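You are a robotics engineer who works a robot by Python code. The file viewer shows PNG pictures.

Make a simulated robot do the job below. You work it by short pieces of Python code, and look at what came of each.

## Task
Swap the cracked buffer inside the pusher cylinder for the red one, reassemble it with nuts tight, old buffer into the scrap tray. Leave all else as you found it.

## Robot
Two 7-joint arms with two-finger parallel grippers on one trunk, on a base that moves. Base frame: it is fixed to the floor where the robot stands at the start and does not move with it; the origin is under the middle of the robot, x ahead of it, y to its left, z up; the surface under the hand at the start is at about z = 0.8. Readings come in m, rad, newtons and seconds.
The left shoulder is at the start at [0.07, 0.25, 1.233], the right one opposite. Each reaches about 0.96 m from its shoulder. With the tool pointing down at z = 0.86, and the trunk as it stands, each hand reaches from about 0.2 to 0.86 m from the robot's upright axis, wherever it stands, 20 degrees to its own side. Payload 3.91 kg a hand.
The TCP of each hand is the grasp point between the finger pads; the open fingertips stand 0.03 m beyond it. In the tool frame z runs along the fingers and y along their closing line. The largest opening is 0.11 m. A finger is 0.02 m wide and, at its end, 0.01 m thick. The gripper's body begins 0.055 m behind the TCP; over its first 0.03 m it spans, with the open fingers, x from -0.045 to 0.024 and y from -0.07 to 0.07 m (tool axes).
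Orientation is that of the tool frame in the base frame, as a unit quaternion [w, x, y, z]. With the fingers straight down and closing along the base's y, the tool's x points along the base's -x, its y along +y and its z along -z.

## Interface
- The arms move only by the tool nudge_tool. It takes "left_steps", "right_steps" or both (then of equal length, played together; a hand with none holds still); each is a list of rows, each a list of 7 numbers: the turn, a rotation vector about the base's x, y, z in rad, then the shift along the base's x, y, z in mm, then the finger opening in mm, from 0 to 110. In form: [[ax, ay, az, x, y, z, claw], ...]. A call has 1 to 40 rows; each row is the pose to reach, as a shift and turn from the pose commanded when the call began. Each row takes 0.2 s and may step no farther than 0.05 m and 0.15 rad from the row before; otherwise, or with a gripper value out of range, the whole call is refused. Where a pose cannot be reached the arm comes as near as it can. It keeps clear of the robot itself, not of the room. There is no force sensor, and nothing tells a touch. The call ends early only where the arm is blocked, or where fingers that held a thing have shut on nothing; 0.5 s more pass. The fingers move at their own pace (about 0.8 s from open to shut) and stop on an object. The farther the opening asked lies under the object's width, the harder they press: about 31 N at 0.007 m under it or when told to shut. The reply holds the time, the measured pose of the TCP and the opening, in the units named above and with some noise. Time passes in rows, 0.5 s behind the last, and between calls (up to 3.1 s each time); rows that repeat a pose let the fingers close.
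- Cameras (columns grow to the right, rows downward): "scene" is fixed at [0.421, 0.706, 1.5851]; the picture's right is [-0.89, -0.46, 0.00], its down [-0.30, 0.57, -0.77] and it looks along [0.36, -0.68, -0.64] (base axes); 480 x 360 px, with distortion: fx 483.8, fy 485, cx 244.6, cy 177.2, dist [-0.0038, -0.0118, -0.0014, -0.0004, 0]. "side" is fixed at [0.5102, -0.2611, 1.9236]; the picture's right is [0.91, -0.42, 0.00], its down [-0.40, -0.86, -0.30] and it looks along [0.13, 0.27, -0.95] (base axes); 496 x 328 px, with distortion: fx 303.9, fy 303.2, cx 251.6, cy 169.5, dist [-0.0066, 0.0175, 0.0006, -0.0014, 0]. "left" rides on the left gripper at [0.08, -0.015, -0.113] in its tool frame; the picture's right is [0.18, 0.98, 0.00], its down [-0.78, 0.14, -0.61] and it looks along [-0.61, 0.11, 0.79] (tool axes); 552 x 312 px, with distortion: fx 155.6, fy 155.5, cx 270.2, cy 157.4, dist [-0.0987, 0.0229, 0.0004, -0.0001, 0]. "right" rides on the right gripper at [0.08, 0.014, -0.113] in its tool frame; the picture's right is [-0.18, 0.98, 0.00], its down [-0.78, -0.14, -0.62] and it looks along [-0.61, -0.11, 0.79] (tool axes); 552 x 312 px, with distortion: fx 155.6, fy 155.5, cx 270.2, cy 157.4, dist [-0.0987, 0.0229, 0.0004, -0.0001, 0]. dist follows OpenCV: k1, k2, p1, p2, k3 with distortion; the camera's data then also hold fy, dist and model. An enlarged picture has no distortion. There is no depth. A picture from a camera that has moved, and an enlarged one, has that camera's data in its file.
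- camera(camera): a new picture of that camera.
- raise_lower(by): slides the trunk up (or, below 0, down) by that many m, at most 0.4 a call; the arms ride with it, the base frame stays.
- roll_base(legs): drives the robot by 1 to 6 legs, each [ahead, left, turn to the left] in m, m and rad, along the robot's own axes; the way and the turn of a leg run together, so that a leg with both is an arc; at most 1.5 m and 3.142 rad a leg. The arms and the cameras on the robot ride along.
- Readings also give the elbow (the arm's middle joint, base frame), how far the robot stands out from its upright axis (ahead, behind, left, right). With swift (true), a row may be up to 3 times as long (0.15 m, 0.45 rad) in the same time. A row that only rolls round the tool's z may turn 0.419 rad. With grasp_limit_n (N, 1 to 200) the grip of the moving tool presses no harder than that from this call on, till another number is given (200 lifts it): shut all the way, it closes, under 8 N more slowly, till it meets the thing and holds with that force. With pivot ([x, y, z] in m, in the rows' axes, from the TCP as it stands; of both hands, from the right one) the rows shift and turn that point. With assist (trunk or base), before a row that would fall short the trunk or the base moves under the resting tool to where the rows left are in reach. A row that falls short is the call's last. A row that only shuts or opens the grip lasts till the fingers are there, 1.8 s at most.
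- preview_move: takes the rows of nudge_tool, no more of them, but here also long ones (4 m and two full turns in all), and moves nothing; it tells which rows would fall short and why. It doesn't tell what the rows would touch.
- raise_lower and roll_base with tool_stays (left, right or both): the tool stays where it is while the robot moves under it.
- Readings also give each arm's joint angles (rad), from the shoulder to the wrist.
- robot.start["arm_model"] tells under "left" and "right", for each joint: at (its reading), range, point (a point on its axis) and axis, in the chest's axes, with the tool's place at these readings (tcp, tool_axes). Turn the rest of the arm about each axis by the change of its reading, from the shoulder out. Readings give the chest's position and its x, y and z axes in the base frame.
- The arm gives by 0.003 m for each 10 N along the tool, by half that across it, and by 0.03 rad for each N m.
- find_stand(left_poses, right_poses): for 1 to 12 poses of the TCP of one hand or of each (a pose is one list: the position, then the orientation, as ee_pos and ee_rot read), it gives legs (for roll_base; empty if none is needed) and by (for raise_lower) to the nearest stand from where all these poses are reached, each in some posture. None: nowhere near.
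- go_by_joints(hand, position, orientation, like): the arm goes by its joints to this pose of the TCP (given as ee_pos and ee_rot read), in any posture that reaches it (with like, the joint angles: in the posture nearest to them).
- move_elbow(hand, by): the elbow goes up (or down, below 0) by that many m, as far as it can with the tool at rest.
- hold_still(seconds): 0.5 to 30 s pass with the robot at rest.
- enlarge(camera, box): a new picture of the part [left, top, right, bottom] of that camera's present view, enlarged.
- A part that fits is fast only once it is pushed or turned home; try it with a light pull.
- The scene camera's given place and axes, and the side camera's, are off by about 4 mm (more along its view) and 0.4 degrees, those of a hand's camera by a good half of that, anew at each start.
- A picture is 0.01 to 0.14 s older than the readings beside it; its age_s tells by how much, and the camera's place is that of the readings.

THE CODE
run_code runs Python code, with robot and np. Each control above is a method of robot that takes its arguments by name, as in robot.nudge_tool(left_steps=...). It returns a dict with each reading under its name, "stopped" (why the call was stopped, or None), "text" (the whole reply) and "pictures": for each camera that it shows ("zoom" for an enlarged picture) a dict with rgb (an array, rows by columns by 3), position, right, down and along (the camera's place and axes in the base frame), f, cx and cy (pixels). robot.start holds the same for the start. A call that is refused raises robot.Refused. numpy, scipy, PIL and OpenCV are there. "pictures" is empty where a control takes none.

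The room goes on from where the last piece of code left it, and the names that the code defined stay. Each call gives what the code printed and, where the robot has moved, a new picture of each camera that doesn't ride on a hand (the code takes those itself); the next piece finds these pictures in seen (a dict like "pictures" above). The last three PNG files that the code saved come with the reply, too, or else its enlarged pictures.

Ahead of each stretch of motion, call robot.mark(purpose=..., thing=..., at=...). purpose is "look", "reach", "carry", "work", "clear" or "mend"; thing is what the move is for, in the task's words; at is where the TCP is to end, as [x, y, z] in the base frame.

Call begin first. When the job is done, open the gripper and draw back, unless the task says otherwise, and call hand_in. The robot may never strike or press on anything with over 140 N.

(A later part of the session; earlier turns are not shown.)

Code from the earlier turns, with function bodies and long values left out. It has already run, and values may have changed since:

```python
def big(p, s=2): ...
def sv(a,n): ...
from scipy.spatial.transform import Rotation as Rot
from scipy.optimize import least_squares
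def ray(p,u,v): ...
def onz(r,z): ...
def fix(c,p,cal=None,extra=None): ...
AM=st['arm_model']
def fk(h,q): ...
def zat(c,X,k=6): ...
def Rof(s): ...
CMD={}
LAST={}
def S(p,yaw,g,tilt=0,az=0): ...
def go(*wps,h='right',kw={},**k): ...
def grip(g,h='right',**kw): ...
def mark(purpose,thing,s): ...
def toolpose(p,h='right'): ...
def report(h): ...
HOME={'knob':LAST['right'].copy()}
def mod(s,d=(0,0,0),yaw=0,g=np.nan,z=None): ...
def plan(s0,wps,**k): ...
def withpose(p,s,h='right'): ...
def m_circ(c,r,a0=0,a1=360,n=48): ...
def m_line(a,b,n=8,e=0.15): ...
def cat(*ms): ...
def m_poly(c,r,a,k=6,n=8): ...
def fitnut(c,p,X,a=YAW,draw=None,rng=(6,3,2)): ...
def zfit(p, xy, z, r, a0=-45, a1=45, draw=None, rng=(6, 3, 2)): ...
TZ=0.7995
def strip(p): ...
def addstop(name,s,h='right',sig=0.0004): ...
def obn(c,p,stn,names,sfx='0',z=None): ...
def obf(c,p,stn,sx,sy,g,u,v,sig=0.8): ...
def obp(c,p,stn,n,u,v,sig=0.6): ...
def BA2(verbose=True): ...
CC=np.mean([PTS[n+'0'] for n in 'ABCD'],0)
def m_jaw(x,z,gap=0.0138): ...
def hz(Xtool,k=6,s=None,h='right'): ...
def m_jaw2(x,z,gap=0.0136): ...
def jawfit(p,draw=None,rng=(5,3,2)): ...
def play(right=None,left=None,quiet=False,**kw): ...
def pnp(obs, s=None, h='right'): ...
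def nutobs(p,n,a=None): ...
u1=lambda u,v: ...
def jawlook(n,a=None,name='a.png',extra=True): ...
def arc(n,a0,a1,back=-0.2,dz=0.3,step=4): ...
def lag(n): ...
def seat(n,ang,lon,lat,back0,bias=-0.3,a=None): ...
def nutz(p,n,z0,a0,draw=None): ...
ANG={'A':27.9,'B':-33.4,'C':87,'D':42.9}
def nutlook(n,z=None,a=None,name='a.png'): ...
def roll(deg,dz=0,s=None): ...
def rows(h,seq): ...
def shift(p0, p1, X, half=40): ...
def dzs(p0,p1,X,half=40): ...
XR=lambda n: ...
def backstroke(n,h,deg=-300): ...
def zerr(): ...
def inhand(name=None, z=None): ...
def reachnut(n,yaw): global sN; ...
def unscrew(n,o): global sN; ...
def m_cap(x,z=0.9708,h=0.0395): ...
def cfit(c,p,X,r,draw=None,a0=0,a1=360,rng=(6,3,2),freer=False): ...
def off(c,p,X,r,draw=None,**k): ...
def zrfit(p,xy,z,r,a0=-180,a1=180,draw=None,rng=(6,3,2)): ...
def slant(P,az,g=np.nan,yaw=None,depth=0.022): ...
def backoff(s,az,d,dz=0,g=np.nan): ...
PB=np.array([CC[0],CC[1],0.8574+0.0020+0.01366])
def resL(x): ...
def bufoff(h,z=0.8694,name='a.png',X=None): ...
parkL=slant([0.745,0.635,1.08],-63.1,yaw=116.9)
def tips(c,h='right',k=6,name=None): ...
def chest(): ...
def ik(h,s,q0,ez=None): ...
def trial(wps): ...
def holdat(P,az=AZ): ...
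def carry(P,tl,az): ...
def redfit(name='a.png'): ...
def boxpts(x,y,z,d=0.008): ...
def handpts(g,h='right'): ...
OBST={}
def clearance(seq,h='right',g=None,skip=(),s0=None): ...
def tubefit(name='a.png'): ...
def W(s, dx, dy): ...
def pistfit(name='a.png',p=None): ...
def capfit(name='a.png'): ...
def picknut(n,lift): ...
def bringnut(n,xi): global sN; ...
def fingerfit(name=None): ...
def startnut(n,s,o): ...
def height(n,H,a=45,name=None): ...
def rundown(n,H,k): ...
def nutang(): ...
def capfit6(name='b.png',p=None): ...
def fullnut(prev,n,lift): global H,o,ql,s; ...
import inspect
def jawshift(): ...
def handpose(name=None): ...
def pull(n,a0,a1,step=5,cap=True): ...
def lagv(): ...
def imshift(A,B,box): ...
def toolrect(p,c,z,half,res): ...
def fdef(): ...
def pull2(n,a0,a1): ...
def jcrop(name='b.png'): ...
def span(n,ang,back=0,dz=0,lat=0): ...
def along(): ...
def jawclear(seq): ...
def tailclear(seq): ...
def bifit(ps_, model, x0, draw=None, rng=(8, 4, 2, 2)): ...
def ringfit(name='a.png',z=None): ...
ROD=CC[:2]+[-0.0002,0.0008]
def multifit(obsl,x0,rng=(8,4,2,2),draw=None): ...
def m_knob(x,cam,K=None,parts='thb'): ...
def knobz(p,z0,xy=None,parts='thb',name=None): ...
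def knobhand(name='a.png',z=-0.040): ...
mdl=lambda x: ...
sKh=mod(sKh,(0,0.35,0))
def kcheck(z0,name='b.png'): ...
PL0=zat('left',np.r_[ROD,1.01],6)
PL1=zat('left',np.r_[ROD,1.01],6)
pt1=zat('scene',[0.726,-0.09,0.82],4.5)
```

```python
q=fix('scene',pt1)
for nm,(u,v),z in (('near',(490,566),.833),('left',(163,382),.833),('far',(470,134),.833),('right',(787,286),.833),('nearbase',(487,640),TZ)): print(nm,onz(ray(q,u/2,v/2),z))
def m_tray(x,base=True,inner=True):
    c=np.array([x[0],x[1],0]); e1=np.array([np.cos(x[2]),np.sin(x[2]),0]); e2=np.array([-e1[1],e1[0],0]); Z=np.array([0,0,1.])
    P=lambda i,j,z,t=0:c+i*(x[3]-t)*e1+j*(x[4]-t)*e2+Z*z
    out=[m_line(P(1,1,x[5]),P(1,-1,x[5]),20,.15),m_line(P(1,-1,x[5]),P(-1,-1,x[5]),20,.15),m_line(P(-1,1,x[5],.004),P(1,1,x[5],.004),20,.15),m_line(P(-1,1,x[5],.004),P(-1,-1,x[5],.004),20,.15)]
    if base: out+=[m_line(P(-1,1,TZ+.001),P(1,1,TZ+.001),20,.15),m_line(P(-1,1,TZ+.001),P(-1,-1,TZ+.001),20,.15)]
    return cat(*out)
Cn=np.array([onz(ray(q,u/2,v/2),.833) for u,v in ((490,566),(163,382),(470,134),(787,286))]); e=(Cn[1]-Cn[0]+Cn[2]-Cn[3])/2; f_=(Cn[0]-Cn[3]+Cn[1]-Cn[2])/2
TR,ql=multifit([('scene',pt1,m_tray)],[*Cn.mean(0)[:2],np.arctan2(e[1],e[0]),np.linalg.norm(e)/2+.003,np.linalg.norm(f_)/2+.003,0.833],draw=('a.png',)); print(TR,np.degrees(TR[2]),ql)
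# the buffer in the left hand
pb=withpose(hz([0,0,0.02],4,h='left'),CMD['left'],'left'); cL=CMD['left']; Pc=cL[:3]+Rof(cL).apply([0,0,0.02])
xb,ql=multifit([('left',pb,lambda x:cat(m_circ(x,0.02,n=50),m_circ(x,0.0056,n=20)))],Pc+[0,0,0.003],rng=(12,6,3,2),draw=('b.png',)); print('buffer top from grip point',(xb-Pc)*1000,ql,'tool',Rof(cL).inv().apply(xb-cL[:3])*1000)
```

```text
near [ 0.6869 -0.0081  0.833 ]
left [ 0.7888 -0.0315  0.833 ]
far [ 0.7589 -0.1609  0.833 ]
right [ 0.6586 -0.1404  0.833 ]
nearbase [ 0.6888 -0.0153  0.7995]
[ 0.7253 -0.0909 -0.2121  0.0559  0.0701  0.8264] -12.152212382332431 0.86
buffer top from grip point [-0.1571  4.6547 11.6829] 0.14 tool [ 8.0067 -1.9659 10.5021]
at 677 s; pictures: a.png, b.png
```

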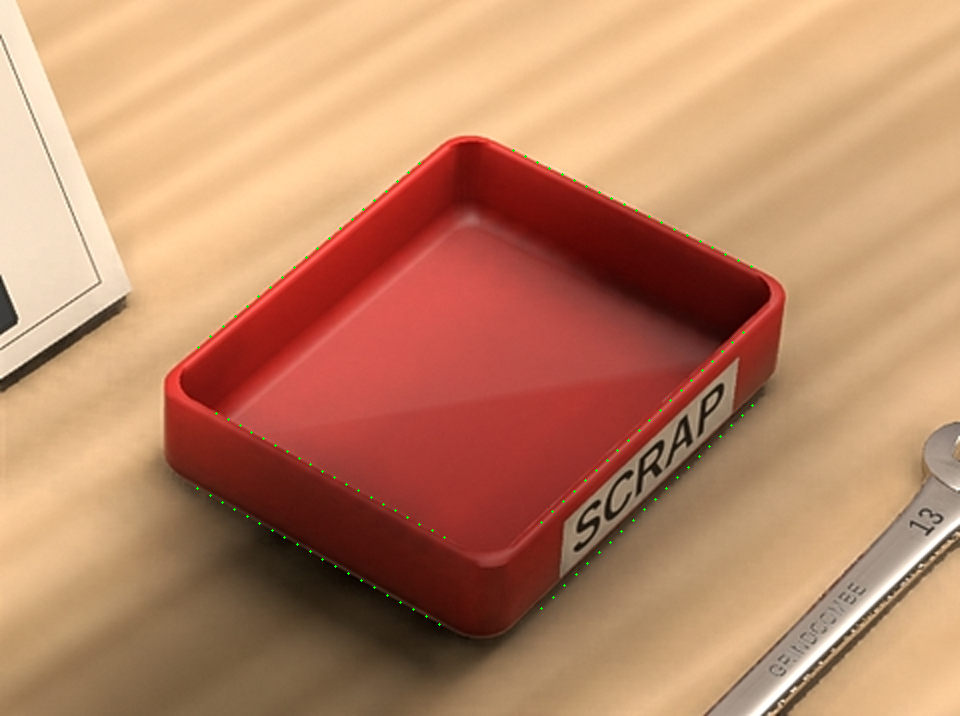

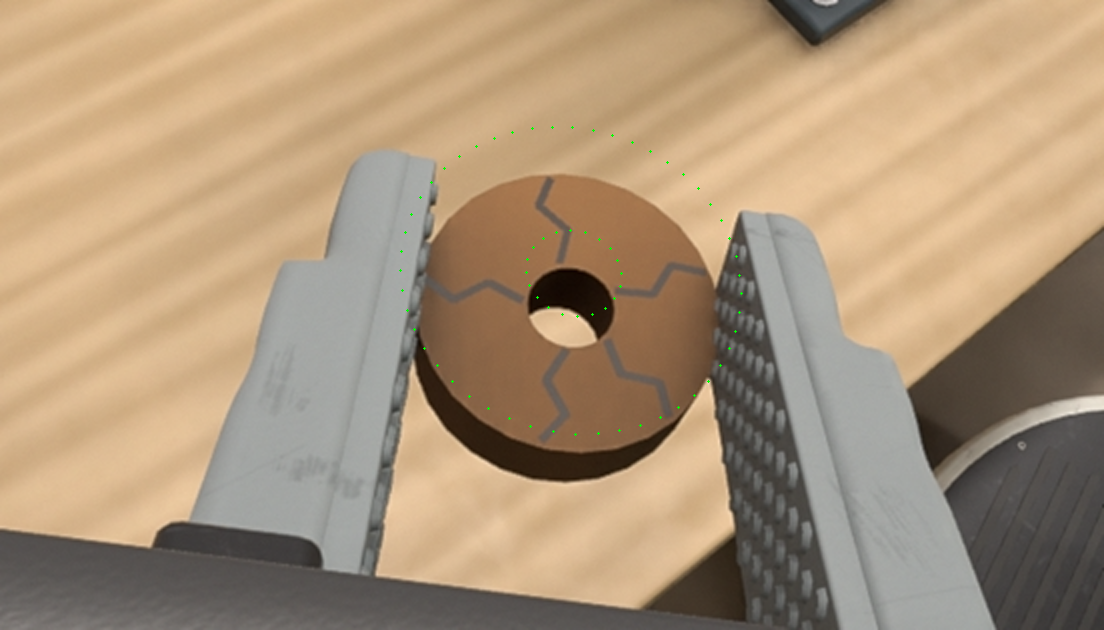

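```python
X0=onz(ray(pb,571/2,307/2),Pc[2]-0.0037)
xb,ql=multifit([('left',pb,lambda x:cat(m_circ(x[:3],0.0198,n=50),m_circ(x[:3],0.0056,n=20),m_circ(x[:3]-[0,0,x[3]],0.0198,117-60,117+40,20)))],np.r_[X0,0.012],rng=(8,4,3,2),draw=('b.png',)); print('buffer top from grip point',(xb[:3]-Pc)*1000,'thick',xb[3],ql)
th=np.linspace(0,2*np.pi,40); BUF=Rof(cL).inv().apply(np.vstack([np.c_[xb[0]+0.0198*np.cos(th),xb[1]+0.0198*np.sin(th),np.full(40,xb[2]-d)] for d in (0,xb[3])])-cL[:3])
e1=np.array([np.cos(TR[2]),np.sin(TR[2])]); e2=np.array([-e1[1],e1[0]]); RIM=0.829; FLOOR=0.8035
def traydist(Wp):
    u=np.abs((Wp[:,:2]-TR[:2])@e1); v=np.abs((Wp[:,:2]-TR[:2])@e2); r=0.012
    a=u-(TR[3]-0.002-r); b=v-(TR[4]-0.002-r); sd=np.hypot(np.maximum(a,0),np.maximum(b,0))+np.minimum(np.maximum(a,b),0)-r
    return np.hypot(np.maximum(np.abs(sd)-0.002,0),np.maximum(Wp[:,2]-RIM,0)).min()
def droppose(az,tilt,du=0,dv=0,gap=0.001):
    s=S([0,0,0],az+180,np.nan,tilt,az); Wb=Rof(s).apply(BUF); low=min(Wb[:,2].min(),Rof(s).apply(handpts(40,'left')['fingers'])[:,2].min())
    s[:2]=TR[:2]+du*e1+dv*e2-Wb[:,:2].mean(0); s[2]=FLOOR+gap-low; return s
for az in (-63,-75,-90):
    for tilt in (55,50,45,40):
        best=None
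        for du in (0,0.006):
            for dv in (0.01,0,-0.01,-0.02):
                s=droppose(az,tilt,du,dv); hp=handpts(52,'left'); hp['body2']=boxpts((-.045,.024),(-.07,.07),(-.085,-.055)); hp['buf']=BUF
                d={k:round(traydist(s[:3]+Rof(s).apply(P))*1000) for k,P in hp.items()}
                if best is None or min(d.values())>best[0]: best=(min(d.values()),du,dv,d,round(((s[:3]+Rof(s).apply(BUF))[:,2].min()-FLOOR)*1000,1),s)
        qj,el=ik('left',best[-1],np.array(LAST['r']['left_joint angles']))
        print(az,tilt,best[:-1],np.round(qj,2),np.round(el,2))
```

```text
buffer top from grip point [-0.2453  0.9745 -3.134 ] thick 0.011566073883248772 0.91
-63 55 (4, 0.006, 0.01, {'body': 15, 'box': 15, 'camera': 114, 'wrist': 55, 'fingers': 6, 'body2': 4, 'buf': 26}, np.float64(1.0)) [ 0.2  -0.38 -0.67  1.41  0.24 -0.93  2.64] [0.38 0.31 0.87]
-63 50 (8, 0.006, 0.01, {'body': 22, 'box': 19, 'camera': 120, 'wrist': 58, 'fingers': 8, 'body2': 8, 'buf': 26}, np.float64(1.0)) [ 0.26 -0.37 -0.72  1.4   0.21 -1.02  2.76] [0.4  0.31 0.88]
-63 45 (8, 0, 0.01, {'body': 30, 'box': 27, 'camera': 126, 'wrist': 65, 'fingers': 8, 'body2': 17, 'buf': 31}, np.float64(1.0)) [ 0.32 -0.35 -0.78  1.4   0.19 -1.11  2.86] [0.42 0.31 0.88]
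-63 40 (10, 0, 0.01, {'body': 37, 'box': 33, 'camera': 131, 'wrist': 71, 'fingers': 10, 'body2': 24, 'buf': 31}, np.float64(1.0)) [ 0.39 -0.35 -0.83  1.37  0.2  -1.2   2.93] [0.44 0.31 0.89]
-75 55 (6, 0.006, 0.01, {'body': 15, 'box': 17, 'camera': 114, 'wrist': 57, 'fingers': 6, 'body2': 6, 'buf': 26}, np.float64(1.0)) [ 0.32 -0.31 -0.71  1.36  0.52 -0.99  2.48] [0.42 0.33 0.88]
-75 50 (7, 0.006, 0.01, {'body': 22, 'box': 21, 'camera': 120, 'wrist': 60, 'fingers': 7, 'body2': 10, 'buf': 26}, np.float64(1.0)) [ 0.36 -0.31 -0.75  1.35  0.47 -1.06  2.57] [0.44 0.33 0.88]
-75 45 (6, 0, 0.01, {'body': 30, 'box': 28, 'camera': 126, 'wrist': 67, 'fingers': 6, 'body2': 18, 'buf': 31}, np.float64(1.0)) [ 0.4  -0.31 -0.79  1.35  0.43 -1.14  2.66] [0.45 0.33 0.89]
-75 40 (8, 0, 0.01, {'body': 37, 'box': 34, 'camera': 131, 'wrist': 72, 'fingers': 8, 'body2': 25, 'buf': 31}, np.float64(1.0)) [ 0.46 -0.32 -0.83  1.33  0.42 -1.21  2.73] [0.47 0.33 0.9 ]
-90 55 (8, 0.006, 0.01, {'body': 15, 'box': 26, 'camera': 114, 'wrist': 63, 'fingers': 8, 'body2': 13, 'buf': 26}, np.float64(1.0)) [ 0.45 -0.27 -0.74  1.24  0.83 -1.09  2.24] [0.47 0.35 0.89]
-90 50 (7, 0.006, 0.01, {'body': 22, 'box': 29, 'camera': 120, 'wrist': 66, 'fingers': 7, 'body2': 16, 'buf': 26}, np.float64(1.0)) [ 0.49 -0.28 -0.77  1.24  0.76 -1.14  2.32] [0.48 0.34 0.9 ]
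-90 45 (7, 0, 0.01, {'body': 30, 'box': 33, 'camera': 126, 'wrist': 71, 'fingers': 7, 'body2': 21, 'buf': 31}, np.float64(1.0)) [ 0.51 -0.28 -0.81  1.26  0.7  -1.2   2.4 ] [0.49 0.34 0.91]
-90 40 (8, 0, 0.01, {'body': 37, 'box': 38, 'camera': 132, 'wrist': 76, 'fingers': 8, 'body2': 27, 'buf': 31}, np.float64(1.0)) [ 0.55 -0.3  -0.84  1.24  0.66 -1.26  2.47] [0.5  0.34 0.92]
at 677 s; pictures: b.png
```

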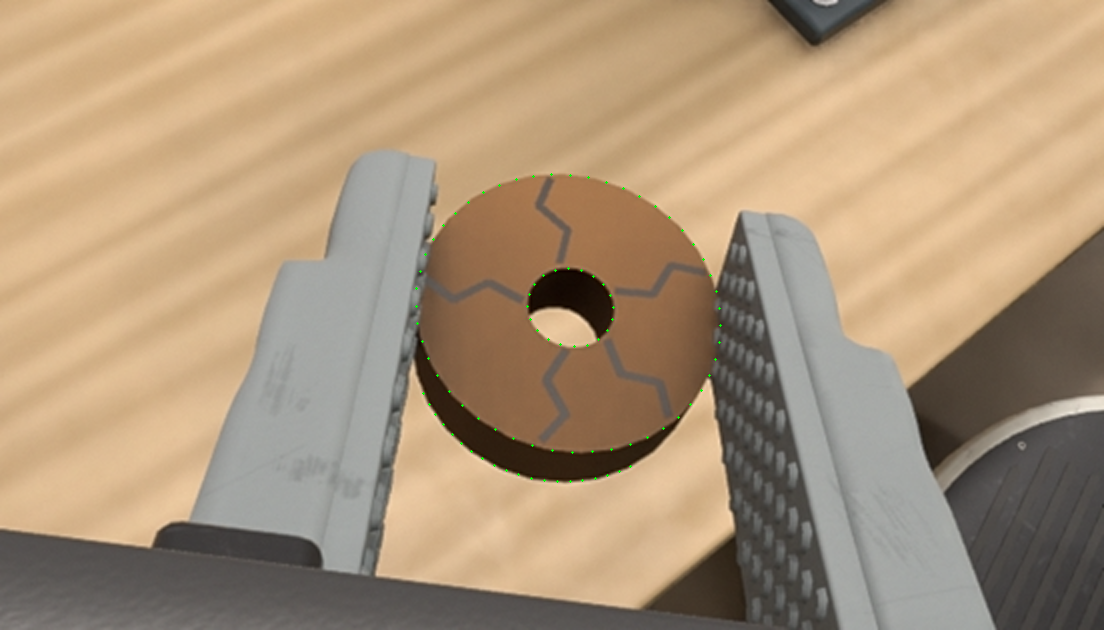

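```python
def armclear(qj,h='left'):
    cp,cR=chest(); P=cp+fk(h,qj)[2]@cR.T; pts=np.vstack([np.linspace(P[1],P[3],15),np.linspace(P[3],P[5],20)])
    dc=min(np.hypot(np.maximum(0,np.linalg.norm(pts[:,:2]-CC[:2],axis=1)-r),np.maximum(0,pts[:,2]-top)).min() for r,top in ((0.057,0.984),(0.022,1.037)))
    return round(dc*1000),round((pts[:,2].min()-TZ)*1000),np.round(P[3],2),np.round(P[5],2)
q0=np.array(LAST['r']['left_joint angles'])
for az,tilt in ((-63,45),(-55,45),(-50,45),(-63,48),(-75,45)):
    res=[]
    for du in (-0.005,0,0.005,0.01):
        for dv in (0.015,0.01,0.005,0,-0.005,-0.01,-0.015,-0.02):
            s=droppose(az,tilt,du,dv); hp=handpts(48,'left'); hp['body2']=boxpts((-.045,.024),(-.07,.07),(-.085,-.055)); hp['buf']=BUF
            res.append((min(traydist(s[:3]+Rof(s).apply(P))*1000 for P in hp.values()),du,dv))
    d,du,dv=max(res); sD=droppose(az,tilt,du,dv); print('az',az,'tilt',tilt,round(d,1),du,dv)
    mid=(cL+sD)/2; mid[:3]=[0.715,0.26,1.13]; mid[6]=np.nan
    seq=plan(cL,[mid,mod(sD,(-5,60,240)),mod(sD,(0,0,130)),mod(sD,(0,0,40)),sD],blend=0.05)
    qj=q0
    for i,s in enumerate(seq):
        qj,el=ik('left',s,qj)
        if i%7==6 or i==len(seq)-1: print('  ',i,np.round(qj,2),armclear(qj))
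    print(robot.preview_move(left_steps=rows('left',seq))['text'][:260])
    for ez in (0.92,1.0,1.1): 
        q2_,el=ik('left',sD,qj,ez); print('   ez',ez,np.round(q2_,2),armclear(q2_))
```

```text
az -63 tilt 45 9.8 0.005 0.015
   6 [ 0.44  0.75 -0.11  2.22  1.46 -1.4   2.85] (396, 172, array([0.43, 0.74, 0.97]), array([0.65, 0.57, 1.22]))
   13 [ 0.8   0.21 -0.74  2.15  0.85 -1.55  3.32] (223, 168, array([0.58, 0.54, 0.97]), array([0.65, 0.29, 1.23]))
   20 [ 0.78 -0.16 -1.09  1.6   0.52 -1.27  3.36] (128, 159, array([0.57, 0.38, 0.96]), array([0.67, 0.06, 1.11]))
   25 [ 0.64 -0.14 -1.18  1.39  0.44 -0.98  3.29] (125, 120, array([0.53, 0.39, 0.92]), array([0.67, 0.05, 0.97]))
left hand would fall short: row 15, 16, 17, 18, 19, 20, 21, 22, 23, 24, 25, 26 (row 15: the arm would meet the other arm; short by 0.011 m and 0.0 rad; another posture of the arm reaches the last pose; with assist the robot looks for a place from which the row
   ez 0.92 [ 0.64 -0.14 -1.18  1.39  0.44 -0.98  3.29] (125, 120, array([0.53, 0.39, 0.92]), array([0.67, 0.05, 0.97]))
   ez 1.0 [ 0.95 -0.07 -1.55  1.39  0.59 -0.81  3.67] (94, 173, array([0.61, 0.42, 1.  ]), array([0.67, 0.05, 0.97]))
   ez 1.1 [ 1.25 -0.12 -1.91  1.39  0.65 -0.62  4.07] (86, 173, array([0.66, 0.4 , 1.1 ]), array([0.67, 0.05, 0.97]))
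az -55 tilt 45 11.3 0.005 0.005
   6 [ 0.44  0.74 -0.11  2.24  1.42 -1.4   2.9 ] (394, 171, array([0.43, 0.74, 0.97]), array([0.65, 0.57, 1.22]))
   13 [ 0.8   0.18 -0.76  2.16  0.76 -1.58  3.42] (223, 166, array([0.58, 0.53, 0.97]), array([0.64, 0.28, 1.23]))
   20 [ 0.78 -0.2  -1.12  1.6   0.39 -1.31  3.53] (140, 161, array([0.57, 0.37, 0.96]), array([0.65, 0.04, 1.11]))
   25 [ 0.64 -0.17 -1.22  1.38  0.29 -1.01  3.51] (144, 122, array([0.53, 0.38, 0.92]), array([0.65, 0.03, 0.97]))
left hand would fall short: row 15, 16, 17, 18, 19, 20, 21, 22, 23, 24, 25, 26 (row 15: the arm would meet the robot's body; short by 0.039 m and 0.017 rad; another posture of the arm reaches the last pose; with assist the robot looks for a place from which th
   ez 0.92 [ 0.64 -0.17 -1.21  1.38  0.29 -1.01  3.5 ] (145, 121, array([0.53, 0.38, 0.92]), array([0.65, 0.03, 0.97]))
   ez 1.0 [ 0.95 -0.12 -1.58  1.38  0.45 -0.89  3.89] (108, 173, array([0.61, 0.4 , 1.  ]), array([0.65, 0.03, 0.97]))
   ez 1.1 [ 1.25 -0.17 -1.93  1.38  0.55 -0.73  4.29] (100, 173, array([0.66, 0.38, 1.1 ]), array([0.65, 0.03, 0.97]))
az -50 tilt 45 12.5 0.005 0.005
   6 [ 0.44  0.74 -0.11  2.25  1.4  -1.4   2.93] (394, 171, array([0.43, 0.74, 0.97]), array([0.65, 0.57, 1.22]))
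   13 [ 0.8   0.17 -0.78  2.17  0.71 -1.61  3.48] (224, 166, array([0.59, 0.52, 0.97]), array([0.63, 0.27, 1.23]))
   20 [ 0.78 -0.21 -1.14  1.6   0.32 -1.34  3.63] (146, 161, array([0.57, 0.36, 0.96]), array([0.64, 0.03, 1.11]))
   25 [ 0.64 -0.18 -1.24  1.39  0.21 -1.04  3.63] (152, 123, array([0.53, 0.37, 0.92]), array([0.64, 0.02, 0.97]))
left hand would fall short: row 14, 15, 16, 17, 18, 19, 20, 21, 22, 23, 24, 25, 26 (row 14: the arm would meet the robot's body; short by 0.024 m and 0.017 rad; another posture of the arm reaches the last pose; with assist the robot looks for a place from whic
   ez 0.92 [ 0.63 -0.19 -1.23  1.39  0.2  -1.04  3.62] (153, 121, array([0.53, 0.37, 0.92]), array([0.64, 0.02, 0.97]))
   ez 1.0 [ 0.95 -0.14 -1.59  1.39  0.38 -0.94  4.01] (115, 173, array([0.61, 0.39, 1.  ]), array([0.64, 0.02, 0.97]))
   ez 1.1 [ 1.25 -0.2  -1.93  1.39  0.5  -0.8   4.39] (106, 173, array([0.66, 0.37, 1.1 ]), array([0.64, 0.02, 0.97]))
az -63 tilt 48 10.1 0.005 0.005
   6 [ 0.43  0.74 -0.1   2.22  1.45 -1.39  2.85] (395, 169, array([0.43, 0.73, 0.97]), array([0.65, 0.57, 1.22]))
   13 [ 0.78  0.2  -0.73  2.15  0.83 -1.52  3.31] (220, 161, array([0.58, 0.53, 0.96]), array([0.65, 0.29, 1.23]))
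   20 [ 0.75 -0.17 -1.08  1.6   0.48 -1.22  3.35] (132, 151, array([0.56, 0.38, 0.95]), array([0.66, 0.06, 1.1 ]))
   25 [ 0.61 -0.15 -1.17  1.39  0.41 -0.92  3.28] (132, 114, array([0.52, 0.39, 0.91]), array([0.66, 0.05, 0.96]))
left hand would fall short: row 16, 17, 18, 19, 20, 21, 22, 23, 24, 25, 26 (row 16: the arm would meet the other arm; short by 0.037 m and 0.017 rad; another posture of the arm reaches the last pose; with assist the robot looks for a place from which the rows 
   ez 0.92 [ 0.65 -0.13 -1.21  1.39  0.42 -0.91  3.32] (129, 120, array([0.53, 0.39, 0.92]), array([0.66, 0.05, 0.96]))
   ez 1.0 [ 0.95 -0.08 -1.58  1.39  0.53 -0.75  3.73] (98, 164, array([0.61, 0.42, 1.  ]), array([0.66, 0.05, 0.96]))
   ez 1.1 [ 1.25 -0.14 -1.94  1.39  0.54 -0.58  4.19] (87, 164, array([0.66, 0.39, 1.1 ]), array([0.66, 0.05, 0.96]))
az -75 tilt 45 8.9 0.005 0.005
   6 [ 0.46  0.74 -0.12  2.2   1.49 -1.42  2.8 ] (395, 174, array([0.44, 0.74, 0.97]), array([0.66, 0.57, 1.22]))
   13 [ 0.82  0.22 -0.73  2.1   0.98 -1.52  3.19] (216, 173, array([0.59, 0.54, 0.97]), array([0.67, 0.29, 1.23]))
   20 [ 0.81 -0.16 -1.06  1.54  0.72 -1.23  3.11] (115, 167, array([0.58, 0.38, 0.97]), array([0.69, 0.06, 1.11]))
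   25 [ 0.67 -0.15 -1.15  1.33  0.67 -0.96  2.98] (106, 128, array([0.54, 0.39, 0.93]), array([0.69, 0.05, 0.97]))
left hand would fall short: row 15, 16, 17, 18, 19, 20, 21, 22, 23, 24, 25, 26 (row 15: the arm would meet the other arm; short by 0.031 m and 0.017 rad; another posture of the arm reaches the last pose; with assist the robot looks for a place from which the r
   ez 0.92 [ 0.63 -0.17 -1.1   1.33  0.64 -0.99  2.93] (110, 121, array([0.53, 0.38, 0.92]), array([0.69, 0.05, 0.97]))
   ez 1.0 [ 0.95 -0.08 -1.51  1.33  0.85 -0.75  3.27] (79, 173, array([0.61, 0.41, 1.  ]), array([0.69, 0.05, 0.97]))
   ez 1.1 [ 1.25 -0.12 -1.89  1.33  0.96 -0.49  3.62] (72, 173, array([0.66, 0.4 , 1.1 ]), array([0.69, 0.05, 0.97]))
at 677 s; pictures: scene, side
```

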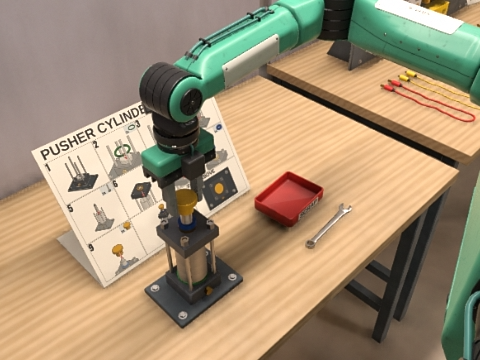

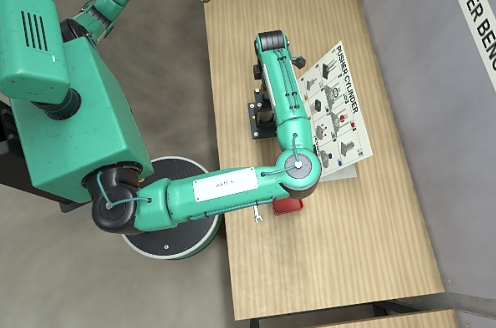

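```python
parkR=S([0.66,-0.30,1.10],-235,58)
c=mod(sKh,(0,0,-2.5),g=56)
qR=plan(c,[(mod(sKh,(0,0,45),g=56),20),mod(sKh,(-15,-60,55),g=56),mod(parkR,g=56)],blend=0.02)
t=robot.preview_move(right_steps=rows('right',qR))['text']; print(len(qR),t[:200]); assert 'every row' in t
mark('work','knob: push the piston back down',sKh)
go(mod(sKh,(0,0,-2.5)),v=4); kcheck(1.0043)
mark('clear','knob',parkR)
grip(56)
play(right=qR)
ps=zat('scene',np.r_[ROD,1.0],6); knobz(ps,1.0043,name='b.png'); print(zfit(ps,ROD,0.9883,0.016,-60,60))
for n in 'ABD': height(n,-0.1,ANG[n])
pt2=zat('side',[0.726,-0.09,0.82],5); sv(big(pt2),'a.png'); sv(big(zat('left',np.r_[ROD,0.99],6)),'c.png')
```

```text
18 every row is in reach
t677.7 r pos[0.7946 0.2238 1.0453] yaw-197.8 err(read)[-0.3 -0.7  1.5] err(cam)[ 1.1 -0.6  2.8] mrad[ 2.9  3.9 -1.3] g42.1 q7 -1.504 
zerr 2.1
knob in hand [  0.73  -0.02 -39.92] 0.87 fixed z [ 0.68 -0.01] 0.87
knob: side -0.06 foot z 1004.23 q 0.74
t678.2 r pos[0.7935 0.2246 1.041 ] yaw-197.8 err(read)[-0.6  0.2 -1.6] err(cam)[-0.1  0.1 -1.5] mrad[2.7 3.7 0.1] g56.1 q7 -1.503 
t682.9 r pos[ 0.6597 -0.2993  1.0989] yaw-234.8 err(read)[-1.5  1.5 -1.1] err(cam)[-0.3  0.7 -1.1] mrad[ 2.7  4.6 -1.3] g56.1 q7 -1.749 
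knob: side -0.07 foot z 1004.91 q 0.98
(array([-0.0002,  0.9885]), 0.88)
  height -0.21 ang -66.3 side 0.01 q 1.0 expected -0.1
  height -0.08 ang -118.7 side 0.02 q 1.0 expected -0.1
  height -0.08 ang -60.2 side 0.01 q 0.92 expected -0.1
at 683 s; pictures: scene, side, b.png, a.png, c.png
```

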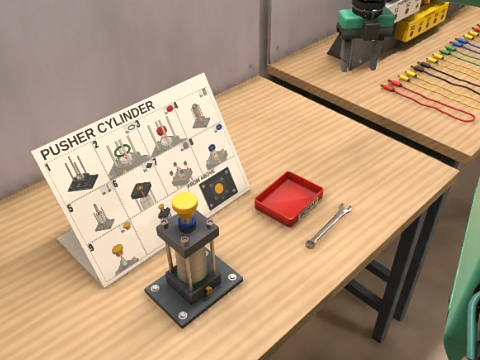

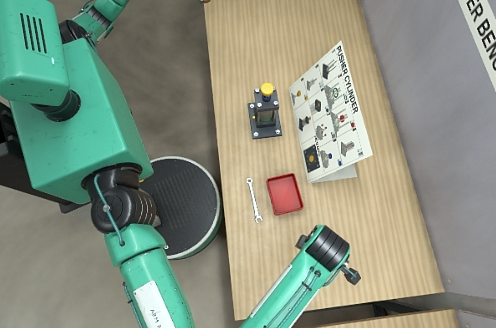

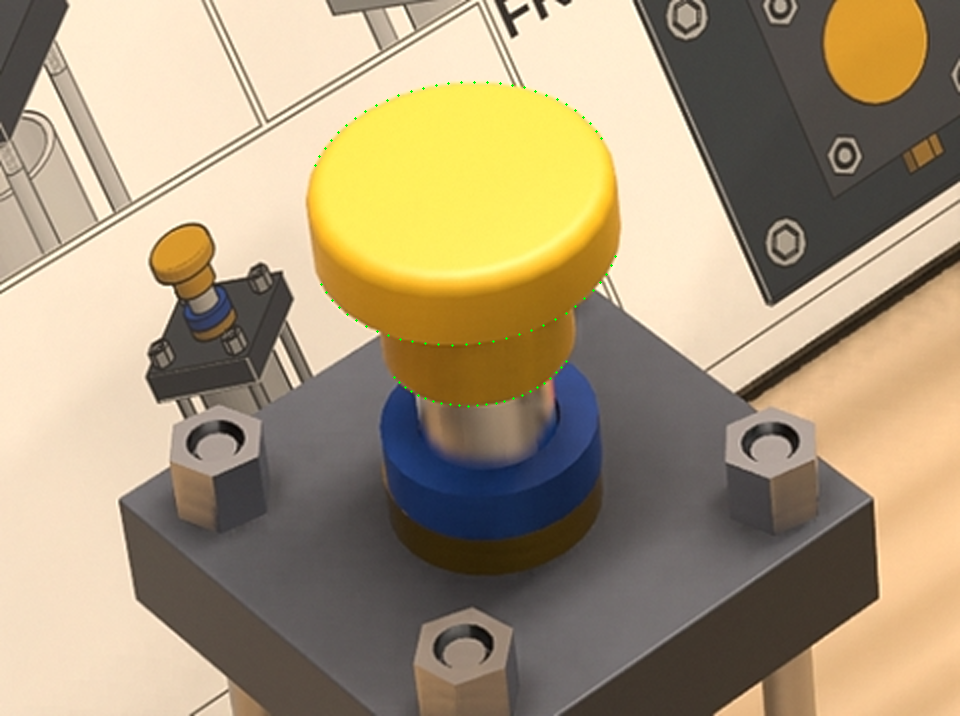

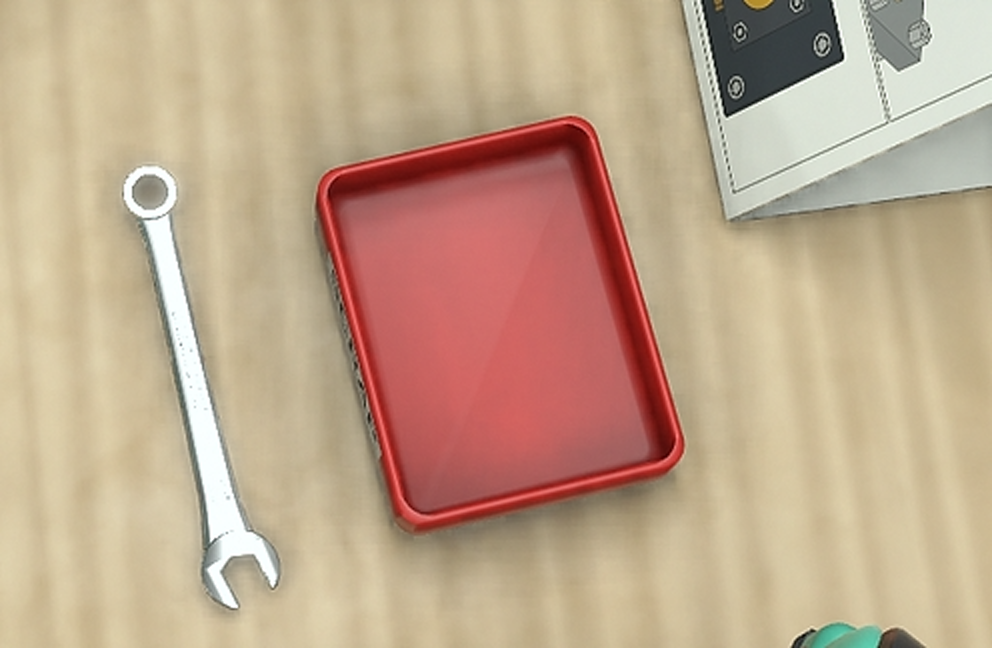

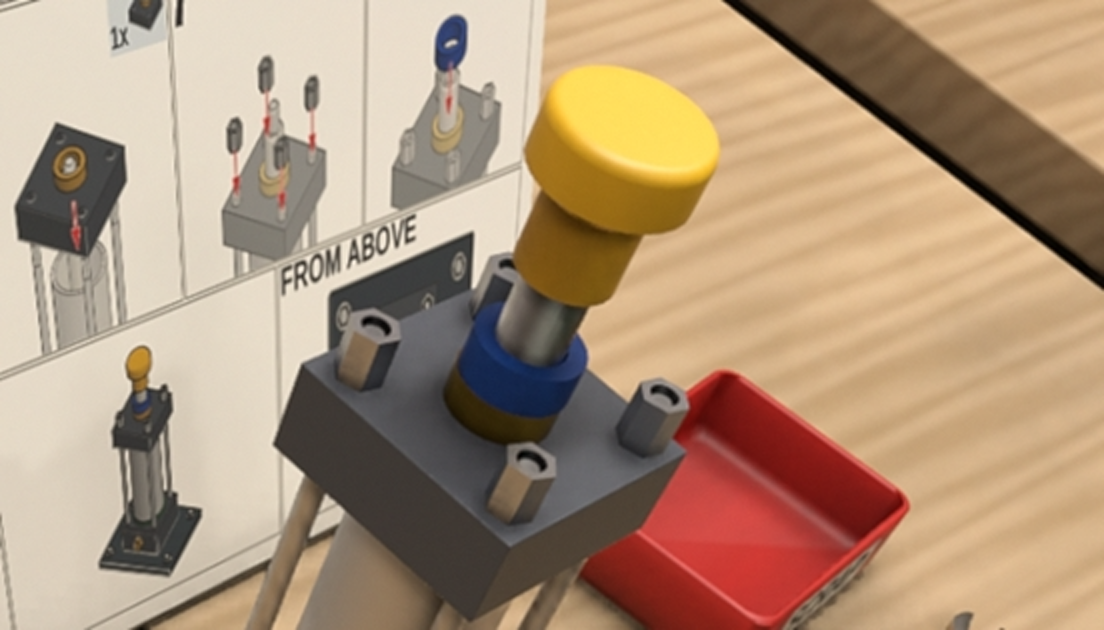

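```python
def m_tray2(x):
    c=np.array([x[0],x[1],0]); e1=np.array([np.cos(x[2]),np.sin(x[2]),0]); e2=np.array([-e1[1],e1[0],0]); Z=np.array([0,0,1.])
    P=lambda i,j,z,t=0:c+i*(x[3]-t)*e1+j*(x[4]-t)*e2+Z*z
    return cat(m_line(P(1,1,x[5]),P(1,-1,x[5]),20,.15),m_line(P(1,1,x[5]),P(-1,1,x[5]),20,.15),m_line(P(-1,-1,x[5],x[6]),P(1,-1,x[5],x[6]),20,.15),m_line(P(-1,1,x[5],x[6]),P(-1,-1,x[5],x[6]),20,.15))
x,ql=multifit([('scene',pt1,lambda x:m_tray(x,base=False)),('side',pt2,m_tray2)],np.r_[TR,0.004],draw=(None,'a.png')); print(x,ql); TR=x[:6]; RIM=TR[5]+0.001
e1=np.array([np.cos(TR[2]),np.sin(TR[2])]); e2=np.array([-e1[1],e1[0]])
q0=np.array(LAST['r']['left_joint angles']); PLAN={}
def ikb(s,q0):
    cp,cR=chest(); Rt=Rof(s).as_matrix(); rg=np.array(AM['left']['range']); lo,hi=rg[:,0]+0.05,rg[:,1]-0.05
    def res(q):
        p,R,P=fk('left',q); return np.concatenate([(cp+cR@p-s[:3])*100,Rot.from_matrix(cR@R@Rt.T).as_rotvec()*20,(q-q0)*0.02])
    return least_squares(res,np.clip(q0,lo+1e-4,hi-1e-4),bounds=(lo,hi)).x
for az,tilt in ((-55,45),(-63,45),(-75,45),(-75,50),(-85,45),(-95,45)):
    res=[]
    for du in (-0.003,0,0.003,0.006):
        for dv in (0.015,0.01,0.005,0,-0.005,-0.01):
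            s=droppose(az,tilt,du,dv); hp=handpts(48,'left'); hp['body2']=boxpts((-.045,.024),(-.07,.07),(-.085,-.055)); hp['buf']=BUF
            res.append((round(min(traydist(s[:3]+Rof(s).apply(P))*1000 for P in hp.values()),1),-abs(dv),du,dv))
    d,_,du,dv=max(res); sD=droppose(az,tilt,du,dv); print('az',az,'tilt',tilt,round(d,1),du,dv)
    azm=min(az,-80); mid=S([0.69,0.26,1.11],azm+180,np.nan,60,azm)
    seq=plan(cL,[mid,S(sD[:3]+[-0.015,0.06,0.2],(az+azm)/2+180,np.nan,52,(az+azm)/2),mod(sD,(0,0,90)),mod(sD,(0,0,40)),sD],blend=0.05); PLAN[az,tilt]=(sD,seq)
    qj=q0
    for i,s in enumerate(seq):
        qj=ikb(s,qj)
        if i%6==5 or i==len(seq)-1: print('  ',i,np.round(qj,2),armclear(qj))
    print(robot.preview_move(left_steps=rows('left',seq))['text'][:230])
```

```text
[ 0.7244 -0.0883 -0.2105  0.0556  0.0699  0.8288  0.0028] 0.88
az -55 tilt 45 11.8 0.003 0
   5 [ 0.32  0.78  0.03  2.12  1.67 -1.42  2.57] (427, 168, array([0.39, 0.75, 0.97]), array([0.66, 0.63, 1.2 ]))
   11 [ 0.6   0.42 -0.47  2.22  1.28 -1.4   2.9 ] (262, 137, array([0.51, 0.62, 0.94]), array([0.66, 0.41, 1.2 ]))
   17 [ 0.5  -0.22 -0.71  1.92  0.5  -1.52  2.95] (168, 99, array([0.49, 0.37, 0.9 ]), array([0.65, 0.16, 1.16]))
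   23 [ 0.31 -0.35 -0.8   1.46  0.14 -1.11  2.95] (169, 83, array([0.42, 0.31, 0.88]), array([0.65, 0.05, 0.99]))
   25 [ 0.29 -0.35 -0.8   1.41  0.12 -1.06  2.95] (172, 80, array([0.41, 0.31, 0.88]), array([0.65, 0.04, 0.97]))
left hand would fall short: row 19, 20, 21, 22, 23, 24, 25, 26 (row 19: the arm would meet the robot's body; short by 0.03 m and 0.035 rad; another posture of the arm reaches the last pose; with assist the robot looks for a place 
az -63 tilt 45 10.7 0.003 0
   5 [ 0.32  0.78  0.04  2.12  1.67 -1.42  2.57] (427, 168, array([0.39, 0.75, 0.97]), array([0.66, 0.63, 1.2 ]))
   11 [ 0.6   0.42 -0.47  2.22  1.28 -1.4   2.9 ] (262, 137, array([0.51, 0.62, 0.94]), array([0.66, 0.41, 1.2 ]))
   17 [ 0.55 -0.17 -0.74  1.9   0.6  -1.48  2.95] (159, 105, array([0.51, 0.39, 0.9 ]), array([0.66, 0.17, 1.16]))
   23 [ 0.38 -0.34 -0.83  1.42  0.23 -1.15  2.94] (162, 91, array([0.44, 0.32, 0.89]), array([0.66, 0.04, 1.  ]))
   25 [ 0.37 -0.33 -0.84  1.37  0.23 -1.09  2.93] (162, 87, array([0.44, 0.32, 0.89]), array([0.66, 0.04, 0.97]))
left hand would fall short: row 20, 21, 22, 23, 24, 25, 26 (row 20: the arm would meet the robot's body; short by 0.034 m and 0.052 rad; another posture of the arm reaches the last pose; with assist the robot looks for a place fro
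az -75 tilt 45 10.0 0.003 0
   5 [ 0.32  0.78  0.04  2.12  1.67 -1.42  2.57] (427, 168, array([0.39, 0.75, 0.97]), array([0.66, 0.63, 1.2 ]))
   11 [ 0.6   0.42 -0.47  2.22  1.29 -1.4   2.89] (262, 137, array([0.51, 0.62, 0.94]), array([0.66, 0.41, 1.2 ]))
   17 [ 0.64 -0.08 -0.79  1.87  0.76 -1.42  2.95] (147, 122, array([0.54, 0.42, 0.92]), array([0.67, 0.17, 1.16]))
   23 [ 0.56 -0.22 -0.97  1.37  0.56 -1.1   2.87] (122, 111, array([0.5 , 0.36, 0.91]), array([0.69, 0.05, 1.  ]))
   25 [ 0.54 -0.22 -0.98  1.33  0.57 -1.05  2.84] (123, 106, array([0.5 , 0.36, 0.91]), array([0.69, 0.05, 0.97]))
every row is in reach
az -75 tilt 50 8.0 0.006 0.01
   5 [ 0.32  0.77  0.02  2.13  1.66 -1.42  2.58] (422, 167, array([0.4 , 0.74, 0.97]), array([0.66, 0.62, 1.2 ]))
   11 [ 0.61  0.39 -0.5   2.21  1.26 -1.4   2.9 ] (251, 136, array([0.52, 0.61, 0.94]), array([0.66, 0.39, 1.2 ]))
   17 [ 0.65 -0.1  -0.82  1.81  0.74 -1.37  2.95] (138, 125, array([0.54, 0.41, 0.92]), array([0.68, 0.15, 1.15]))
   23 [ 0.52 -0.17 -0.97  1.37  0.61 -0.97  2.79] (112, 98, array([0.49, 0.38, 0.9 ]), array([0.69, 0.07, 0.96]))
   24 [ 0.52 -0.17 -0.97  1.36  0.62 -0.95  2.78] (112, 97, array([0.49, 0.38, 0.9 ]), array([0.69, 0.07, 0.96]))
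every row is in reach
az -85 tilt 45 10.8 0.003 0
   5 [ 0.33  0.78  0.02  2.1   1.7  -1.44  2.54] (428, 170, array([0.4 , 0.75, 0.97]), array([0.67, 0.63, 1.2 ]))
   11 [ 0.62  0.42 -0.47  2.17  1.38 -1.42  2.8 ] (257, 141, array([0.52, 0.62, 0.94]), array([0.68, 0.41, 1.2 ]))
   17 [ 0.75 -0.   -0.86  1.82  0.95 -1.33  2.9 ] (131, 147, array([0.57, 0.45, 0.95]), array([0.69, 0.17, 1.16]))
   23 [ 0.68 -0.18 -1.05  1.31  0.82 -1.07  2.72] (93, 134, array([0.54, 0.38, 0.93]), array([0.71, 0.06, 1.  ]))
   25 [ 0.66 -0.18 -1.06  1.27  0.82 -1.02  2.68] (95, 128, array([0.53, 0.38, 0.93]), array([0.71, 0.06, 0.97]))
every row is in reach
az -95 tilt 45 12.3 0.003 0
   5 [ 0.38  0.78 -0.01  2.07  1.74 -1.5   2.49] (427, 175, array([0.41, 0.75, 0.97]), array([0.68, 0.63, 1.2 ]))
   11 [ 0.66  0.4  -0.48  2.09  1.53 -1.48  2.65] (247, 149, array([0.53, 0.61, 0.95]), array([0.71, 0.41, 1.2 ]))
   17 [ 0.79 -0.   -0.84  1.74  1.13 -1.36  2.71] (114, 158, array([0.58, 0.45, 0.96]), array([0.72, 0.17, 1.16]))
   23 [ 0.72 -0.19 -1.04  1.23  0.99 -1.11  2.48] (75, 146, array([0.55, 0.37, 0.95]), array([0.74, 0.06, 1.  ]))
   25 [ 0.7  -0.19 -1.05  1.18  0.99 -1.07  2.44] (78, 140, array([0.55, 0.37, 0.94]), array([0.74, 0.06, 0.97]))
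every row is in reach
at 683 s; pictures: scene, side, a.png
```

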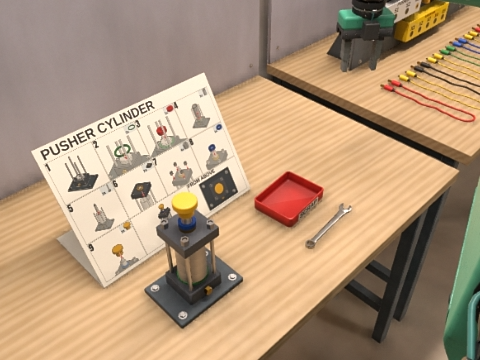

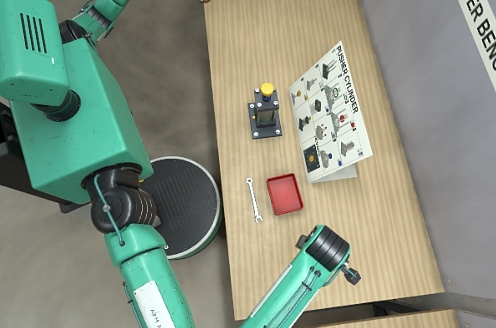

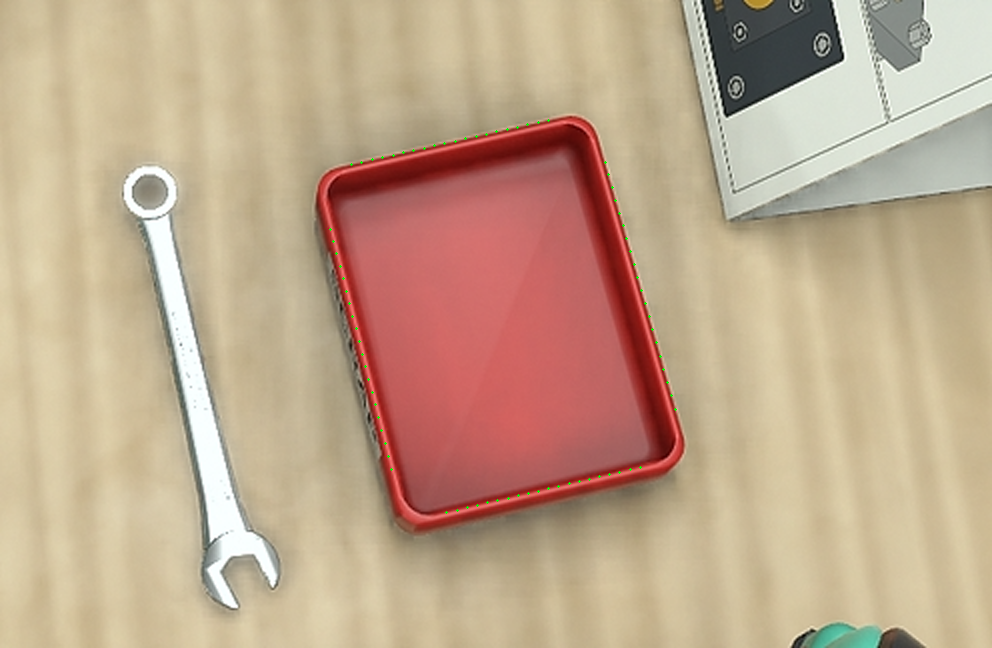

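```python
OBST['knob']=(ROD[0],ROD[1],0.022,1.037)
az,tilt=-78,46; sD=droppose(az,tilt,0.003,0.0)
mid=S([0.685,0.26,1.11],-80+180,np.nan,58,-80)
seq=plan(cL,[mid,S(sD[:3]+[-0.018,0.06,0.19],-79+180,np.nan,50,-79),mod(sD,(0,0,90)),(mod(sD,(0,0,40)),20)],blend=0.05)
cl=clearance(seq,'left',40); t=robot.preview_move(left_steps=rows('left',seq+[mod(sD,g=0)]))['text']; print(len(seq),cl,t[:200]); assert not cl and 'every row' in t
mark('carry','old buffer into the scrap tray',sD)
r=play(left=seq)
qj=np.array(r['left_joint angles']); print(qj,r['left_elbow'],armclear(qj),armclear(ikb(sD,qj)))
p=hz([0,0,0.05],1.8,h='left')
def m_rim(x):
    c=np.r_[TR[:2],TR[5]]-x; E1=np.r_[e1,0]; E2=np.r_[e2,0]; P=lambda i,j:c+i*TR[3]*E1+j*TR[4]*E2
    return cat(m_line(P(1,1),P(1,-1),20,.15),m_line(P(1,-1),P(-1,-1),20,.15),m_line(P(-1,-1),P(-1,1),20,.15))
x,ql=multifit([('left',p,lambda x:m_rim(np.r_[x,0]))],[0,0],draw=('a.png',)); print('hand error',x*1000,ql)
sv(big(zat('scene',sD[:3]+[0,0.03,0.03],3)),'b.png'); sv(big(zat('right',sD[:3],4)),'c.png')
```

```text
25 {} every row is in reach
t688.9 l pos[ 0.7231 -0.0808  0.8773] yaw102.0 err(read)[-0.5 -2.2  0.1] err(cam)[-1.1 -3.   0. ] mrad[-0.3 -4.7 -0.5] g38.0 q7 2.822 
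[ 0.578 -0.213 -0.969  1.408  0.616 -1.119  2.822] [0.5134, 0.3607, 0.9119] (118, 113, array([0.51, 0.36, 0.91]), array([0.69, 0.05, 1.01])) (116, 106, array([0.5 , 0.37, 0.91]), array([0.7 , 0.06, 0.97]))
hand error [-0.5933 -4.2002] 0.68
at 689 s; pictures: scene, side, a.png, b.png, c.png
```

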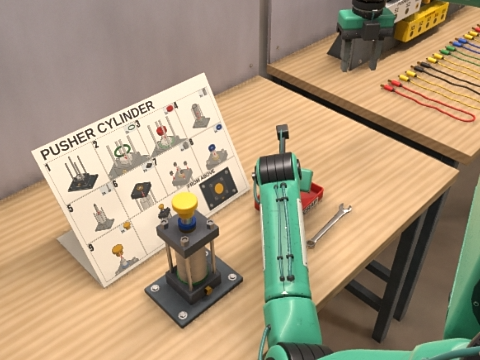

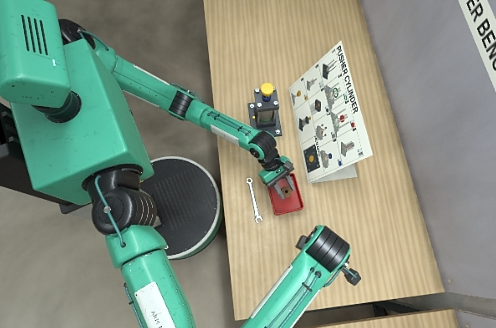

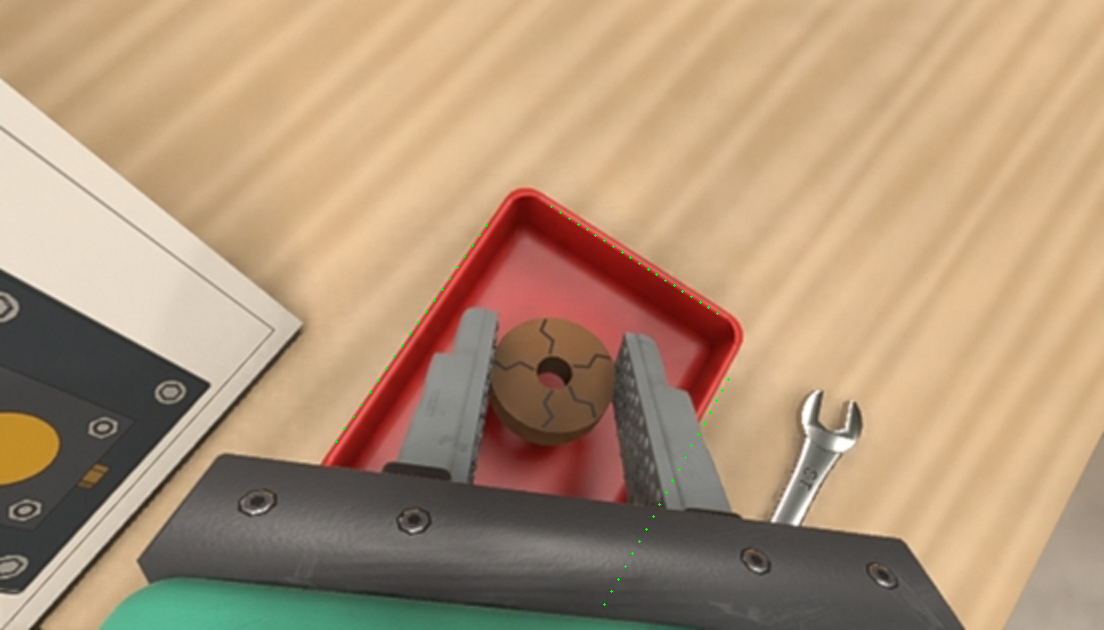

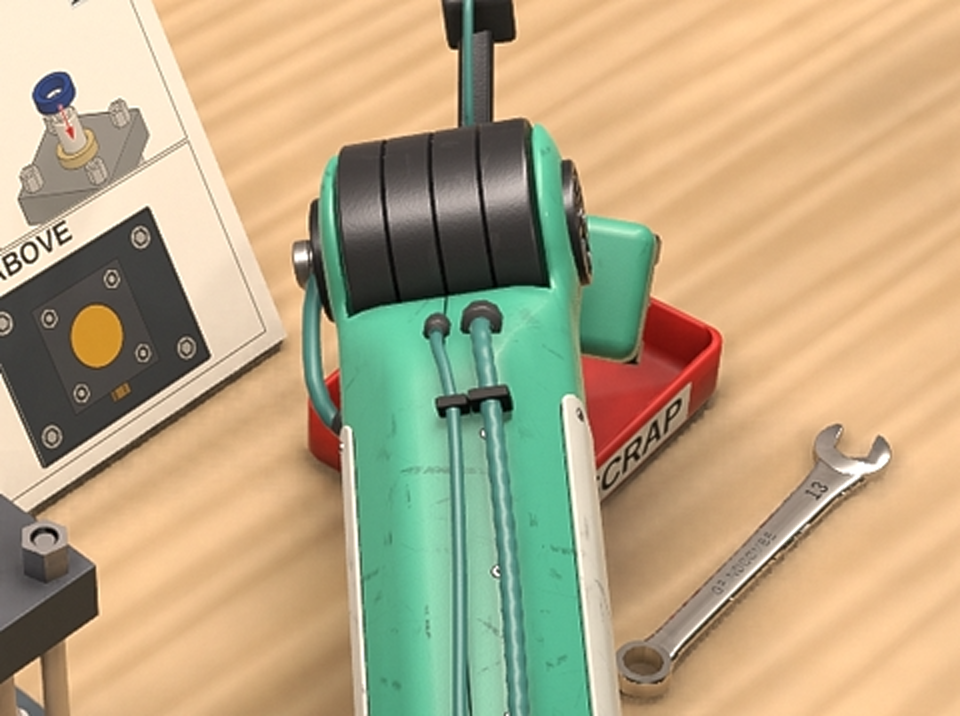

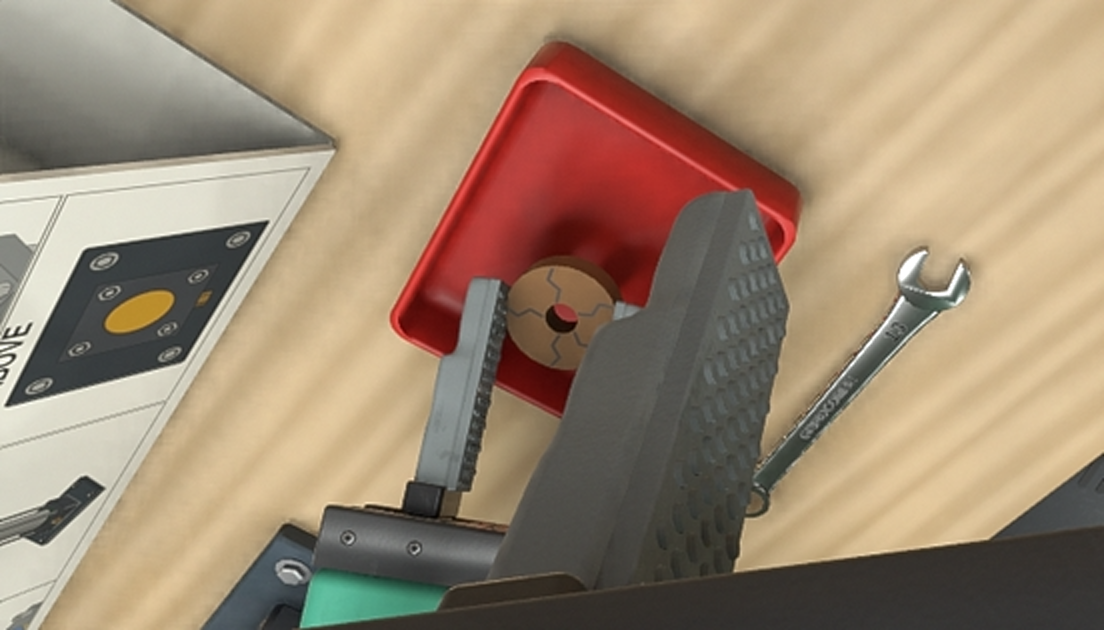

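```python
sD=mod(sD,(0.5,2,-1))
go((mod(sD,(0,0,8)),14),(sD,4),h='left')
sv(big(hz([0,0,0.03],2.2,h='left')),'a.png'); sv(big(zat('side',sD[:3],6)),'b.png'); sv(big(zat('right',sD[:3],5)),'c.png')
parkL2=S([0.70,0.52,1.12],-72+180,50,58,-72)
qL=plan(mod(sD,g=48),[(mod(sD,(0,0,35),g=48),14),mod(sD,(0,5,90),g=50),S(sD[:3]+[-0.018,0.06,0.19],-79+180,50,50,-79),mod(mid,g=50),parkL2],blend=0.05)
print(len(qL),clearance(qL,'left',50),robot.preview_move(left_steps=rows('left',qL))['text'][:200])
```

```text
t690.2 l pos[ 0.7227 -0.0791  0.8377] yaw102.1 err(read)[-1.8 -2.3  0.5] err(cam)[-2.1 -3.3  1.5] mrad[ 1.  -4.2 -3.1] g38.0 q7 2.777 
23 {} every row is in reach
at 690 s; pictures: scene, side, a.png, b.png, c.png
```

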